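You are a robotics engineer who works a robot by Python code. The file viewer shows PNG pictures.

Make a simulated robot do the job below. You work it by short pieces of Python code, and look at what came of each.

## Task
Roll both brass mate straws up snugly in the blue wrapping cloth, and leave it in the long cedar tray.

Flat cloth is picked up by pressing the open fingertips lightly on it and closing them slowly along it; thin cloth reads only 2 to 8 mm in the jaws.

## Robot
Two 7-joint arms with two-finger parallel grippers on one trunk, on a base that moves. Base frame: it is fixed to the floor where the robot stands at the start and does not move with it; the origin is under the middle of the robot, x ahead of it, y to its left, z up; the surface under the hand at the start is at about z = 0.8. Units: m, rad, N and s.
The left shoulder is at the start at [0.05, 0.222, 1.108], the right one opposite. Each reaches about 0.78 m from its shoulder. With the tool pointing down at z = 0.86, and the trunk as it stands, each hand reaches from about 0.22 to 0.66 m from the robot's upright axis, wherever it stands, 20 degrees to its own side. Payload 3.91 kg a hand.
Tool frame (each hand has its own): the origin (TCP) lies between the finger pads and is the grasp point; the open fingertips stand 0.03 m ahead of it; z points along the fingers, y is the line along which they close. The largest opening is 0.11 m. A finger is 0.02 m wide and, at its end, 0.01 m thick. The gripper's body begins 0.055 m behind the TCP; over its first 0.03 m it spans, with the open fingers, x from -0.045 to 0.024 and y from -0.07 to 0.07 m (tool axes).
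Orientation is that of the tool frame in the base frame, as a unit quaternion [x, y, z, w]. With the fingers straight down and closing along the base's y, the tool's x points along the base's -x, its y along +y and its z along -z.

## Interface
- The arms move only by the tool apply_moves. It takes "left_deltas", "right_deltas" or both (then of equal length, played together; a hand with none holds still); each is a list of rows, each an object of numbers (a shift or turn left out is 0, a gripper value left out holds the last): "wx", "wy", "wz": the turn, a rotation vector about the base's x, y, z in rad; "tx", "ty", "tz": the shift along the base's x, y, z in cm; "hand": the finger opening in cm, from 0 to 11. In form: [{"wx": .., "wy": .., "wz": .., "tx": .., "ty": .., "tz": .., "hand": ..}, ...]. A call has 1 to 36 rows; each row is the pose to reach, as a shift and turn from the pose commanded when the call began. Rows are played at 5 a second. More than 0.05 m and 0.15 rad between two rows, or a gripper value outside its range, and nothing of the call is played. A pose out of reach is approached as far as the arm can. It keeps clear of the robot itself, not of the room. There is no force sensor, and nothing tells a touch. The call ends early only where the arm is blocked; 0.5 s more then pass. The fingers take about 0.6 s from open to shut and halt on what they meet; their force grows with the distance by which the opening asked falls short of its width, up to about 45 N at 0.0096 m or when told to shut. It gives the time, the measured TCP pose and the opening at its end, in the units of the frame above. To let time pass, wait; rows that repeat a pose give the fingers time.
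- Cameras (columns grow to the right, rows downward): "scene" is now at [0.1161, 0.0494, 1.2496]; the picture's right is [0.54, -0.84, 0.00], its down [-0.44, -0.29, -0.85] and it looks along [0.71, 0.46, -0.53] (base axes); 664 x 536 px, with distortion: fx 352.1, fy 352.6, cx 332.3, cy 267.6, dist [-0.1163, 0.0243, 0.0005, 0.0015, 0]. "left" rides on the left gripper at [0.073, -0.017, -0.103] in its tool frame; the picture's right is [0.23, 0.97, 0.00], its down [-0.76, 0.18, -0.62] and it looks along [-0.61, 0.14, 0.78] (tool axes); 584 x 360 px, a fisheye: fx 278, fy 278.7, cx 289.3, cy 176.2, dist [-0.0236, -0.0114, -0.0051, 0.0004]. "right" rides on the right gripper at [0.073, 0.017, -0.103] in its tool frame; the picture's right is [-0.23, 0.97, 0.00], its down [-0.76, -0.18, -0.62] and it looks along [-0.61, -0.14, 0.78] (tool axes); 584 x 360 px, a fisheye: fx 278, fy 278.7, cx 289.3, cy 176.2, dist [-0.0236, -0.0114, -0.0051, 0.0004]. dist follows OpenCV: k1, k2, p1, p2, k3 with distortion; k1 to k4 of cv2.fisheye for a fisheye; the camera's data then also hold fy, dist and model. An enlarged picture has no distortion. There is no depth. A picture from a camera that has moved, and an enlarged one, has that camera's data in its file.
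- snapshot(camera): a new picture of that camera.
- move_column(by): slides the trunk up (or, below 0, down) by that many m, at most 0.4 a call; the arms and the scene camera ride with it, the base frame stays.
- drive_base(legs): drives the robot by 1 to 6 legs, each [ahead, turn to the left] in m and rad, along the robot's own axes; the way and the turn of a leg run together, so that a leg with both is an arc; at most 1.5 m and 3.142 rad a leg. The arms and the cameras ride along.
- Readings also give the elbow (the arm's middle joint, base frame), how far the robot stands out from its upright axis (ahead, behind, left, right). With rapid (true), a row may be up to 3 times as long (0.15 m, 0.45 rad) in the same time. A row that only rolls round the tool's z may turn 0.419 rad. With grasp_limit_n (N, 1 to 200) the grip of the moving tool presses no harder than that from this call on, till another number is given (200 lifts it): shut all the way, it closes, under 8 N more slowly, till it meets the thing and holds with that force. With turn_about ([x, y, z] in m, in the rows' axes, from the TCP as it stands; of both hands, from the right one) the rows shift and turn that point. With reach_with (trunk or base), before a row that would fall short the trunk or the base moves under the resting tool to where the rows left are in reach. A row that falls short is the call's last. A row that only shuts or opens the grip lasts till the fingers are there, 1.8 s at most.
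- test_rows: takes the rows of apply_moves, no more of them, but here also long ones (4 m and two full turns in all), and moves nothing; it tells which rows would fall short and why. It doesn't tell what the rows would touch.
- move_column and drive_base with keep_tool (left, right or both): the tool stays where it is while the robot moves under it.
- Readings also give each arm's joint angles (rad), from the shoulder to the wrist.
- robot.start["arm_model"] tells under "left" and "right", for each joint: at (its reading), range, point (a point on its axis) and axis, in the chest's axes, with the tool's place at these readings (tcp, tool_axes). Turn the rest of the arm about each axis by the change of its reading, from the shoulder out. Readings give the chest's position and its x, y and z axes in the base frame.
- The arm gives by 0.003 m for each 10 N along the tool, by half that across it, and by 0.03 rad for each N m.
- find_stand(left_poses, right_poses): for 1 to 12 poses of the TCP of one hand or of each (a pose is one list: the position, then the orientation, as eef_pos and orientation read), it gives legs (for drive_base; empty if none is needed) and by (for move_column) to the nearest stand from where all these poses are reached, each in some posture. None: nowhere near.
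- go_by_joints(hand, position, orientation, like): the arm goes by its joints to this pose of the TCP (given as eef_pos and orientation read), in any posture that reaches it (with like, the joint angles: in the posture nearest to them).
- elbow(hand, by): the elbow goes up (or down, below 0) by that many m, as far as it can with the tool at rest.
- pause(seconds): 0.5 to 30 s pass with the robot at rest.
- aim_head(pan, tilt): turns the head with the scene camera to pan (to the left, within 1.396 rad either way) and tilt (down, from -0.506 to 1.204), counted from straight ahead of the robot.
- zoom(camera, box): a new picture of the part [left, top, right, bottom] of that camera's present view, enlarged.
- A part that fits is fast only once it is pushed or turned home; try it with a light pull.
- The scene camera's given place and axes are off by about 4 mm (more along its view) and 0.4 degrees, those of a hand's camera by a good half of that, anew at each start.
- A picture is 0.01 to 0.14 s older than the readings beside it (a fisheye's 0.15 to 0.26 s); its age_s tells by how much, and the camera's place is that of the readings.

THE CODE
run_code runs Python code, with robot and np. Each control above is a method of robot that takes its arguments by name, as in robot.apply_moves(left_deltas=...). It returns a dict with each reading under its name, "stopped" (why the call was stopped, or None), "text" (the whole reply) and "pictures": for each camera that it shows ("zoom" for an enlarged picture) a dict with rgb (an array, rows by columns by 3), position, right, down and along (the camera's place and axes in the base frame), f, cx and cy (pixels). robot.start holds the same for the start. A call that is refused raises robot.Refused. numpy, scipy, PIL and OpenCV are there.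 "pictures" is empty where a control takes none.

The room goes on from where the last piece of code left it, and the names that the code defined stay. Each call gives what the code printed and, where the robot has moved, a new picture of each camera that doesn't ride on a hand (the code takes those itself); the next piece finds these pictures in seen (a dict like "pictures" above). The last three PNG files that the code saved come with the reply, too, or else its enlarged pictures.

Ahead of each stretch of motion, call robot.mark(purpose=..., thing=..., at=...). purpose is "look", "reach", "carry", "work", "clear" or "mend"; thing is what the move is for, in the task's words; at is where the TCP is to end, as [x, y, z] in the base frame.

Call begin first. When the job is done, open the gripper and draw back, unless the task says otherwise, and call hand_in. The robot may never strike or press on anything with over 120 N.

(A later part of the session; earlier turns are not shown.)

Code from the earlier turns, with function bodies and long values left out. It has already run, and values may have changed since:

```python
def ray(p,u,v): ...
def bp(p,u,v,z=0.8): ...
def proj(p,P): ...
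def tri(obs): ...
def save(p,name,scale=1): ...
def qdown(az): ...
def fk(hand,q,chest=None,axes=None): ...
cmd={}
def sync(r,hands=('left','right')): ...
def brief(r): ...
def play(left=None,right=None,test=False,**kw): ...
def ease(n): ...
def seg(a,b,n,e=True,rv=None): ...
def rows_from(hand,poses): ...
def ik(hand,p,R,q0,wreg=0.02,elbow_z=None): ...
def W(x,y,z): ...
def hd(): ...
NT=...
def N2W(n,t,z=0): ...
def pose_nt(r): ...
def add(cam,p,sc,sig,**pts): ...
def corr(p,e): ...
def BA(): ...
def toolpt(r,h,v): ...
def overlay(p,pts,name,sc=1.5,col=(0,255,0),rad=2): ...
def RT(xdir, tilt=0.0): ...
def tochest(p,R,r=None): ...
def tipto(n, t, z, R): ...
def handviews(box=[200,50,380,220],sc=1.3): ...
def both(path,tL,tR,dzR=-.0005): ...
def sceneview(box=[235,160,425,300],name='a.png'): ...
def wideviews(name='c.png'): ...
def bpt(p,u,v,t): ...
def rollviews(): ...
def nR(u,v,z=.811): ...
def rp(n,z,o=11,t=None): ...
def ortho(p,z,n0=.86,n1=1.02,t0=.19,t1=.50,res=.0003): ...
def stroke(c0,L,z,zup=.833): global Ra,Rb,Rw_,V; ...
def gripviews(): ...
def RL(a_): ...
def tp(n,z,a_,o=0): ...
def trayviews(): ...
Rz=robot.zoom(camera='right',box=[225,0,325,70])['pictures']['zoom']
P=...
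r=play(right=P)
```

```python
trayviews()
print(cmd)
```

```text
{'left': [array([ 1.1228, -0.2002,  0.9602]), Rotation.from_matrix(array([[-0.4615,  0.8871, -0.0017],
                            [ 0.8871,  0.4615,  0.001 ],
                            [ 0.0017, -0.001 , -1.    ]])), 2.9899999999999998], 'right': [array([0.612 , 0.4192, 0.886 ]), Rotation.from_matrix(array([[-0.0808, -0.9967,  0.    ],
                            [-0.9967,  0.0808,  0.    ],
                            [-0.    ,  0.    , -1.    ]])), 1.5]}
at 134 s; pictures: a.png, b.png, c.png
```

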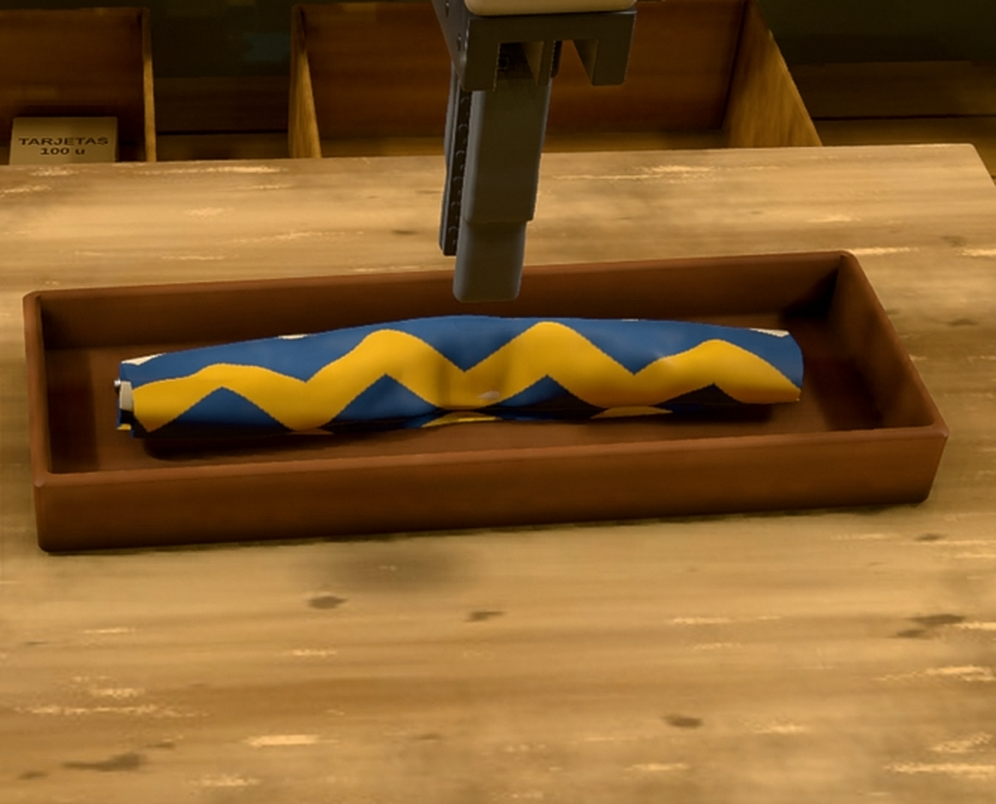

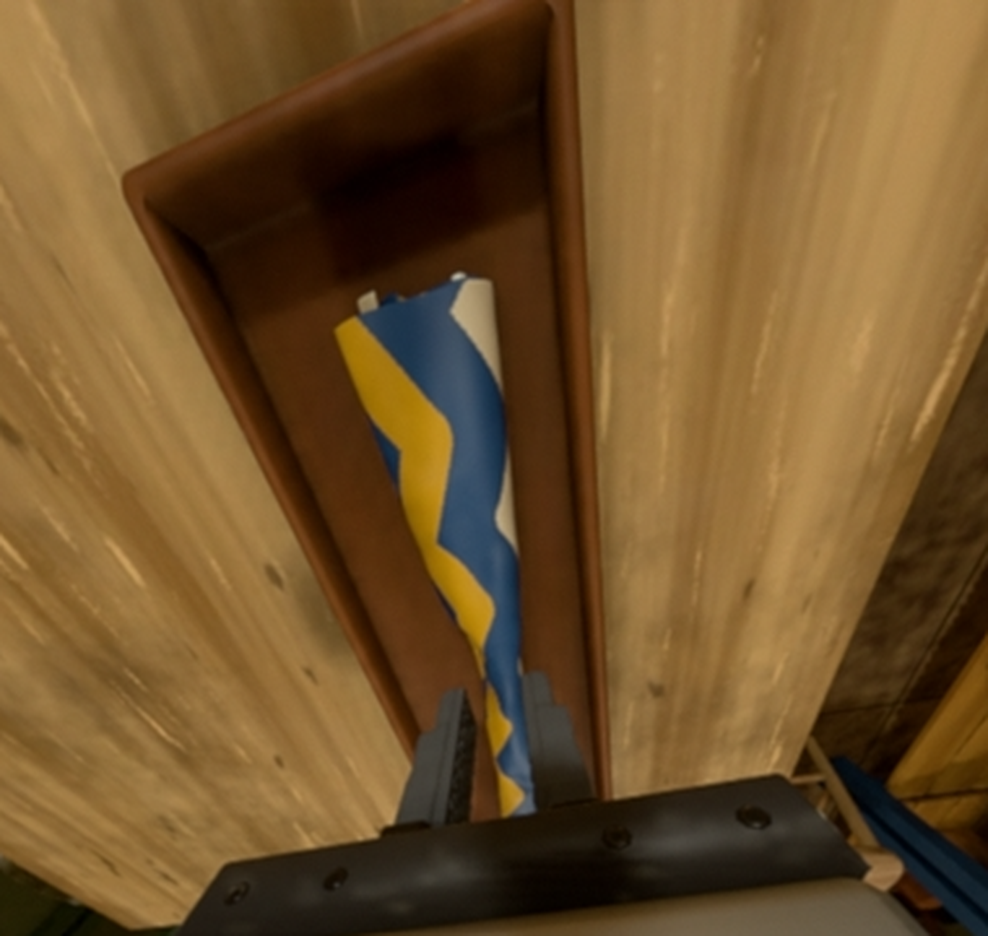

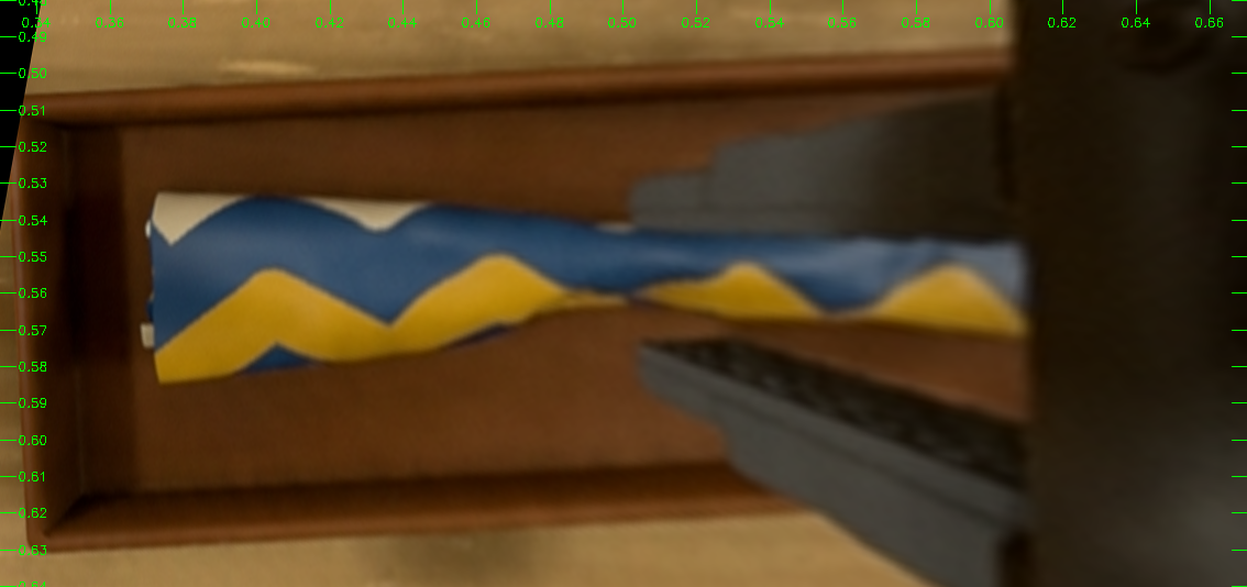

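```python
Z=sceneview([300,145,360,190],'a.png')
Z=sceneview([400,138,460,183],'b.png')
Rw=robot.zoom(camera='right',box=[210,80,320,170])['pictures']['zoom'];save(Rw['rgb'],'c.png',1.5)
```

```text
at 134 s; pictures: a.png, b.png, c.png
```

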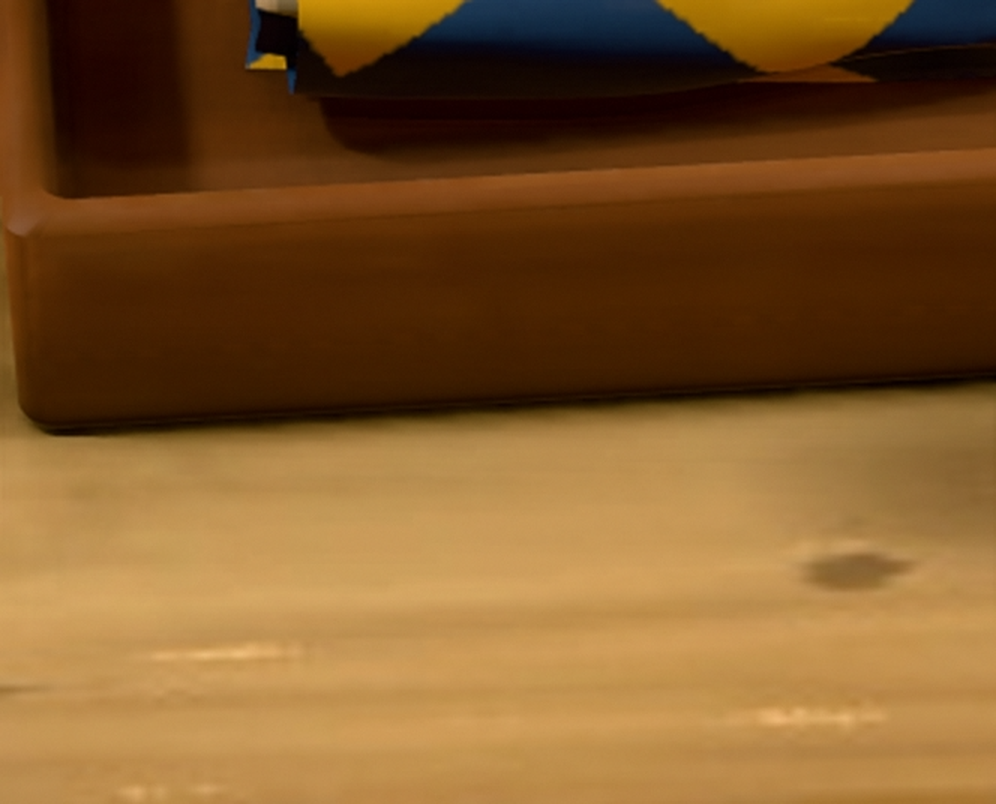

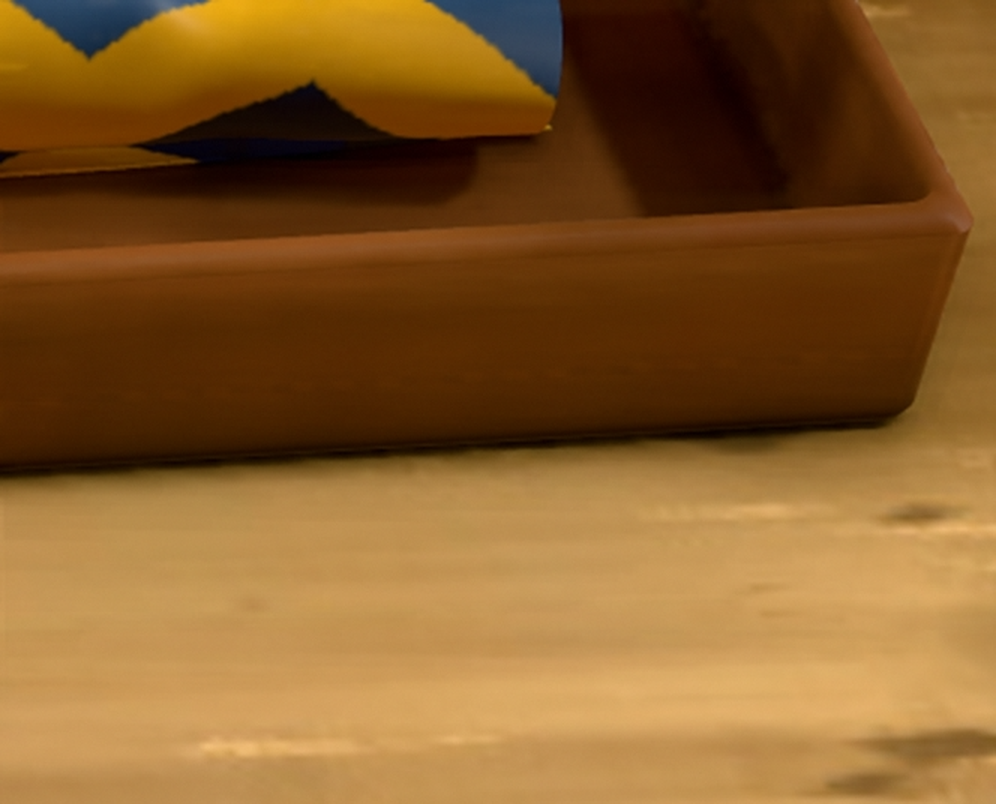

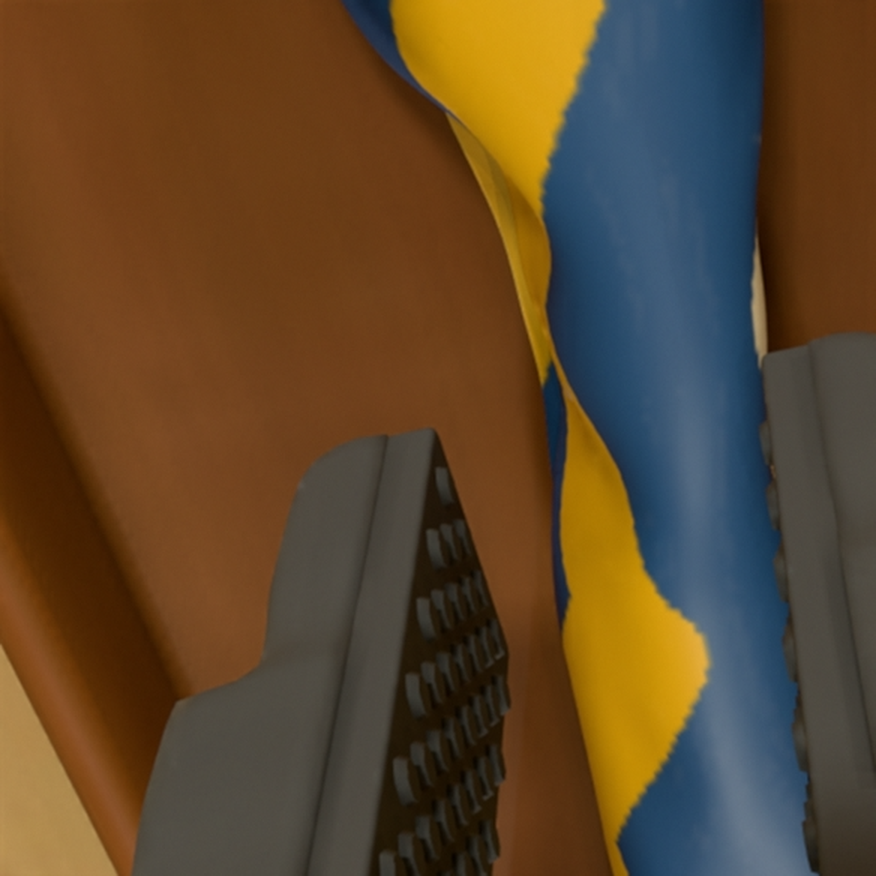

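```python
Z=sceneview([296,122,352,166],'a.png')
Z=sceneview([398,116,454,160],'b.png')
Rw=robot.zoom(camera='right',box=[225,20,315,110])['pictures']['zoom'];save(Rw['rgb'],'c.png',1.5)
```

```text
at 134 s; pictures: a.png, b.png, c.png
```

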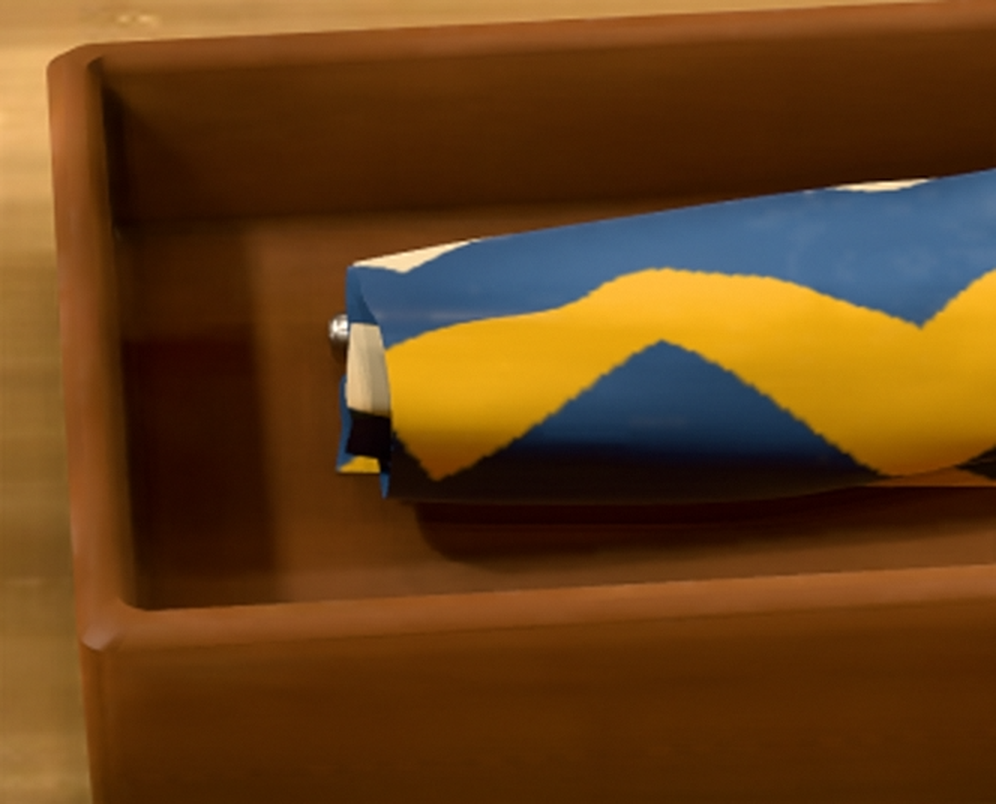

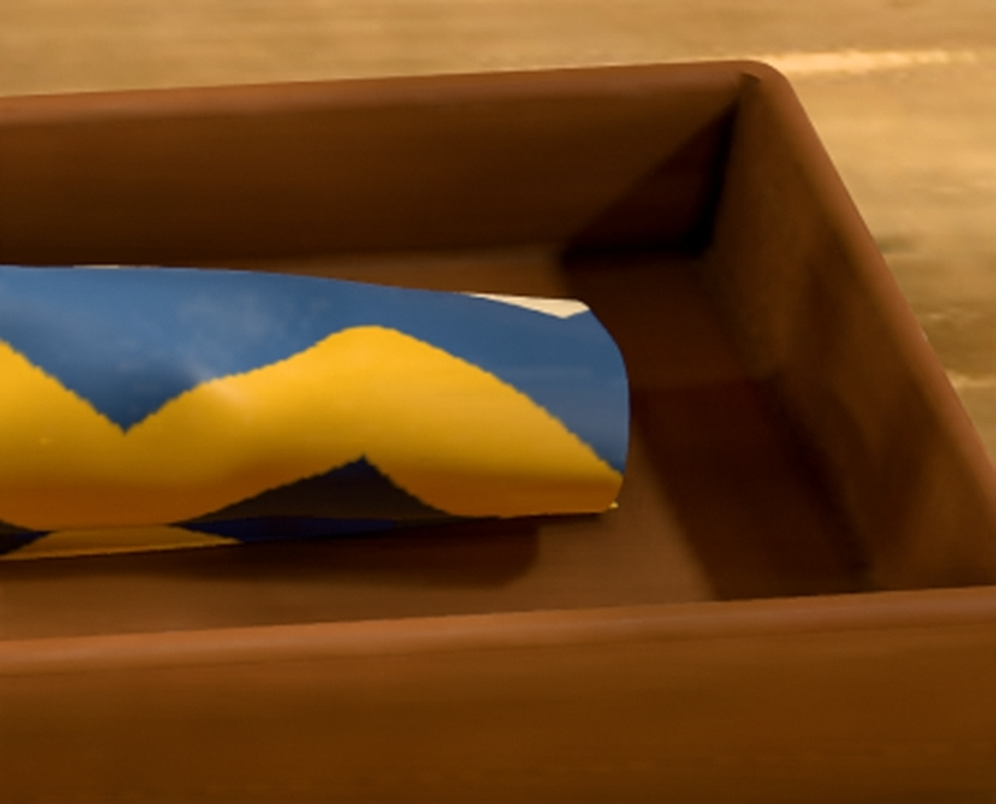

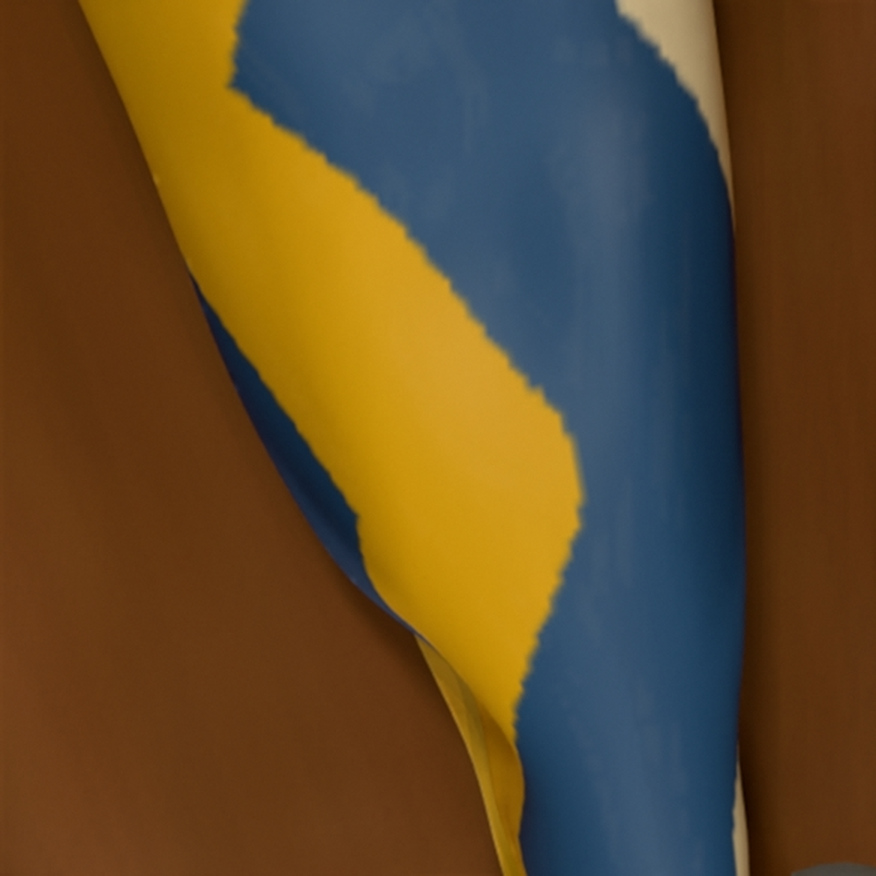

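```python
p0,R0_,g0=cmd['right']
p1=N2W(.72,.52,.99)
rows=[]
for s in ease(8):
    # rise first, then swing back toward the body
    b=(1-s)**2*np.array(p0)+2*s*(1-s)*(np.array(p0)+[0,0,.09])+s*s*p1
    rows.append((b,R0_,3+5*s))
print([round(float(np.linalg.norm(b[0]-a[0])),3) for a,b in zip([(p0,)]+rows[:-1],rows)])
t=play(right=rows,test=True)
```

```text
[0.015, 0.02, 0.024, 0.028, 0.033, 0.037, 0.035, 0.027]
every row is in reach
at 134 s; pictures: scene
```

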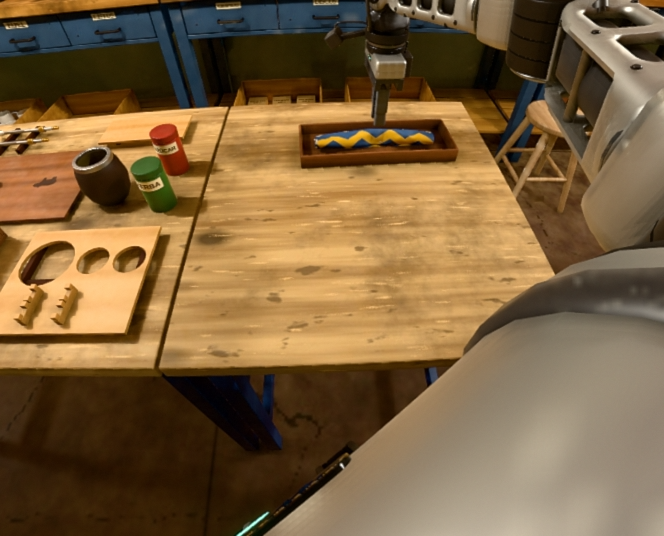

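```python
robot.mark(purpose='clear',thing='the rolled blue wrapping cloth in the long cedar tray',at=[float(x) for x in p1])
r=play(right=rows)
Z=sceneview([295,100,465,190],'a.png')
Rw=robot.zoom(camera='right',box=[0,0,584,360])['pictures']['zoom'];save(Rw['rgb'],'b.png',1.5)
Z2=sceneview([0,100,220,280],'c.png')
```

```text
left [ 1.1227 -0.2002  0.96  ] err mm [-0.1  0.  -0.2] rot [ 0.002 -0.001 -0.   ] open 0.0299 q [1.593, 1.203, -1.45, 2.044, -1.496, 1.691, -0.737]
right [0.7816 0.4229 0.9905] err mm [-0.1  1.3  0.5] rot [-0.001  0.004  0.   ] open 0.0799 q [1.862, 1.396, -1.66, 1.798, -1.478, 1.745, -0.595]
t 136.4 stopped None base [1.3212, 0.2332, -2.659] chest [1.3219, 0.2363, 1.1073]
at 136 s; pictures: scene, a.png, b.png, c.png
```

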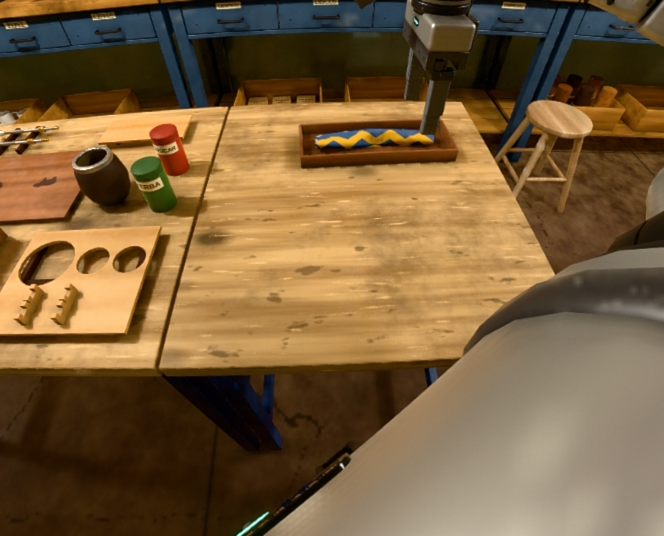

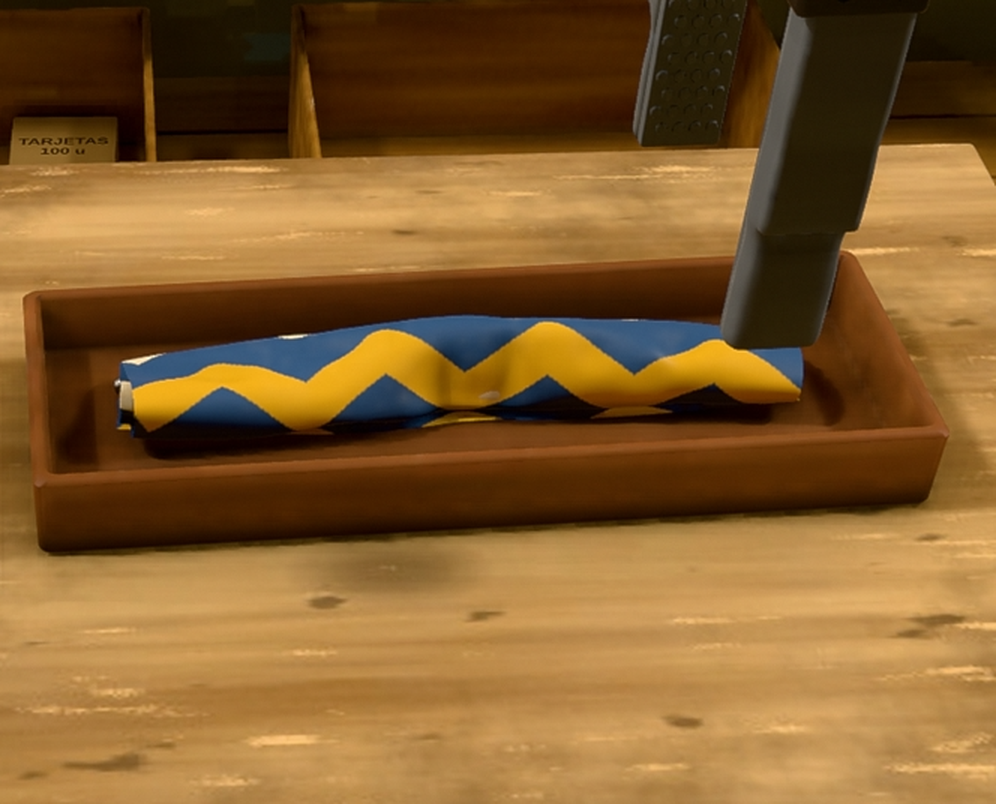

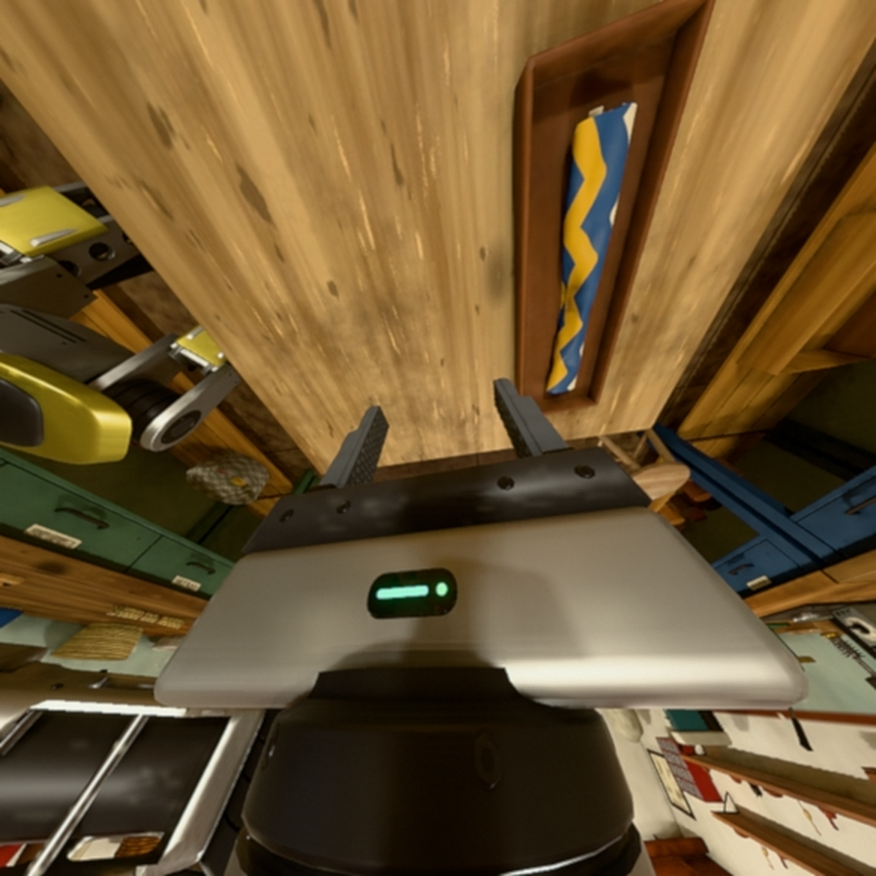

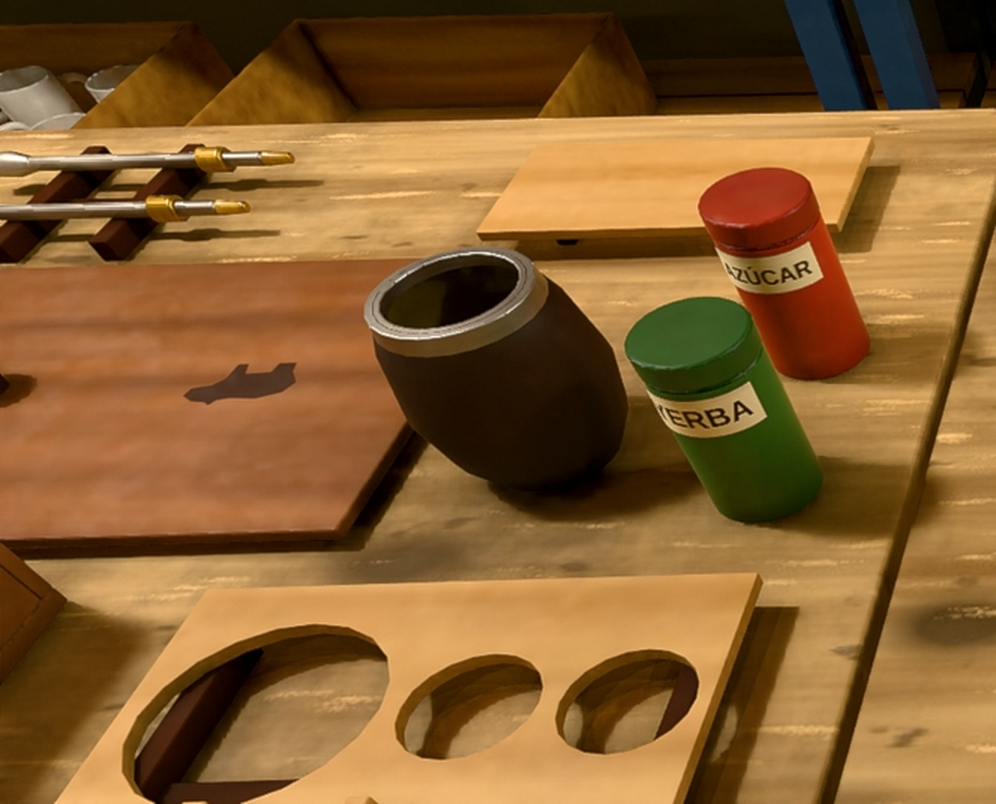

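Request:
hand_in()

```text
Handed in.
```

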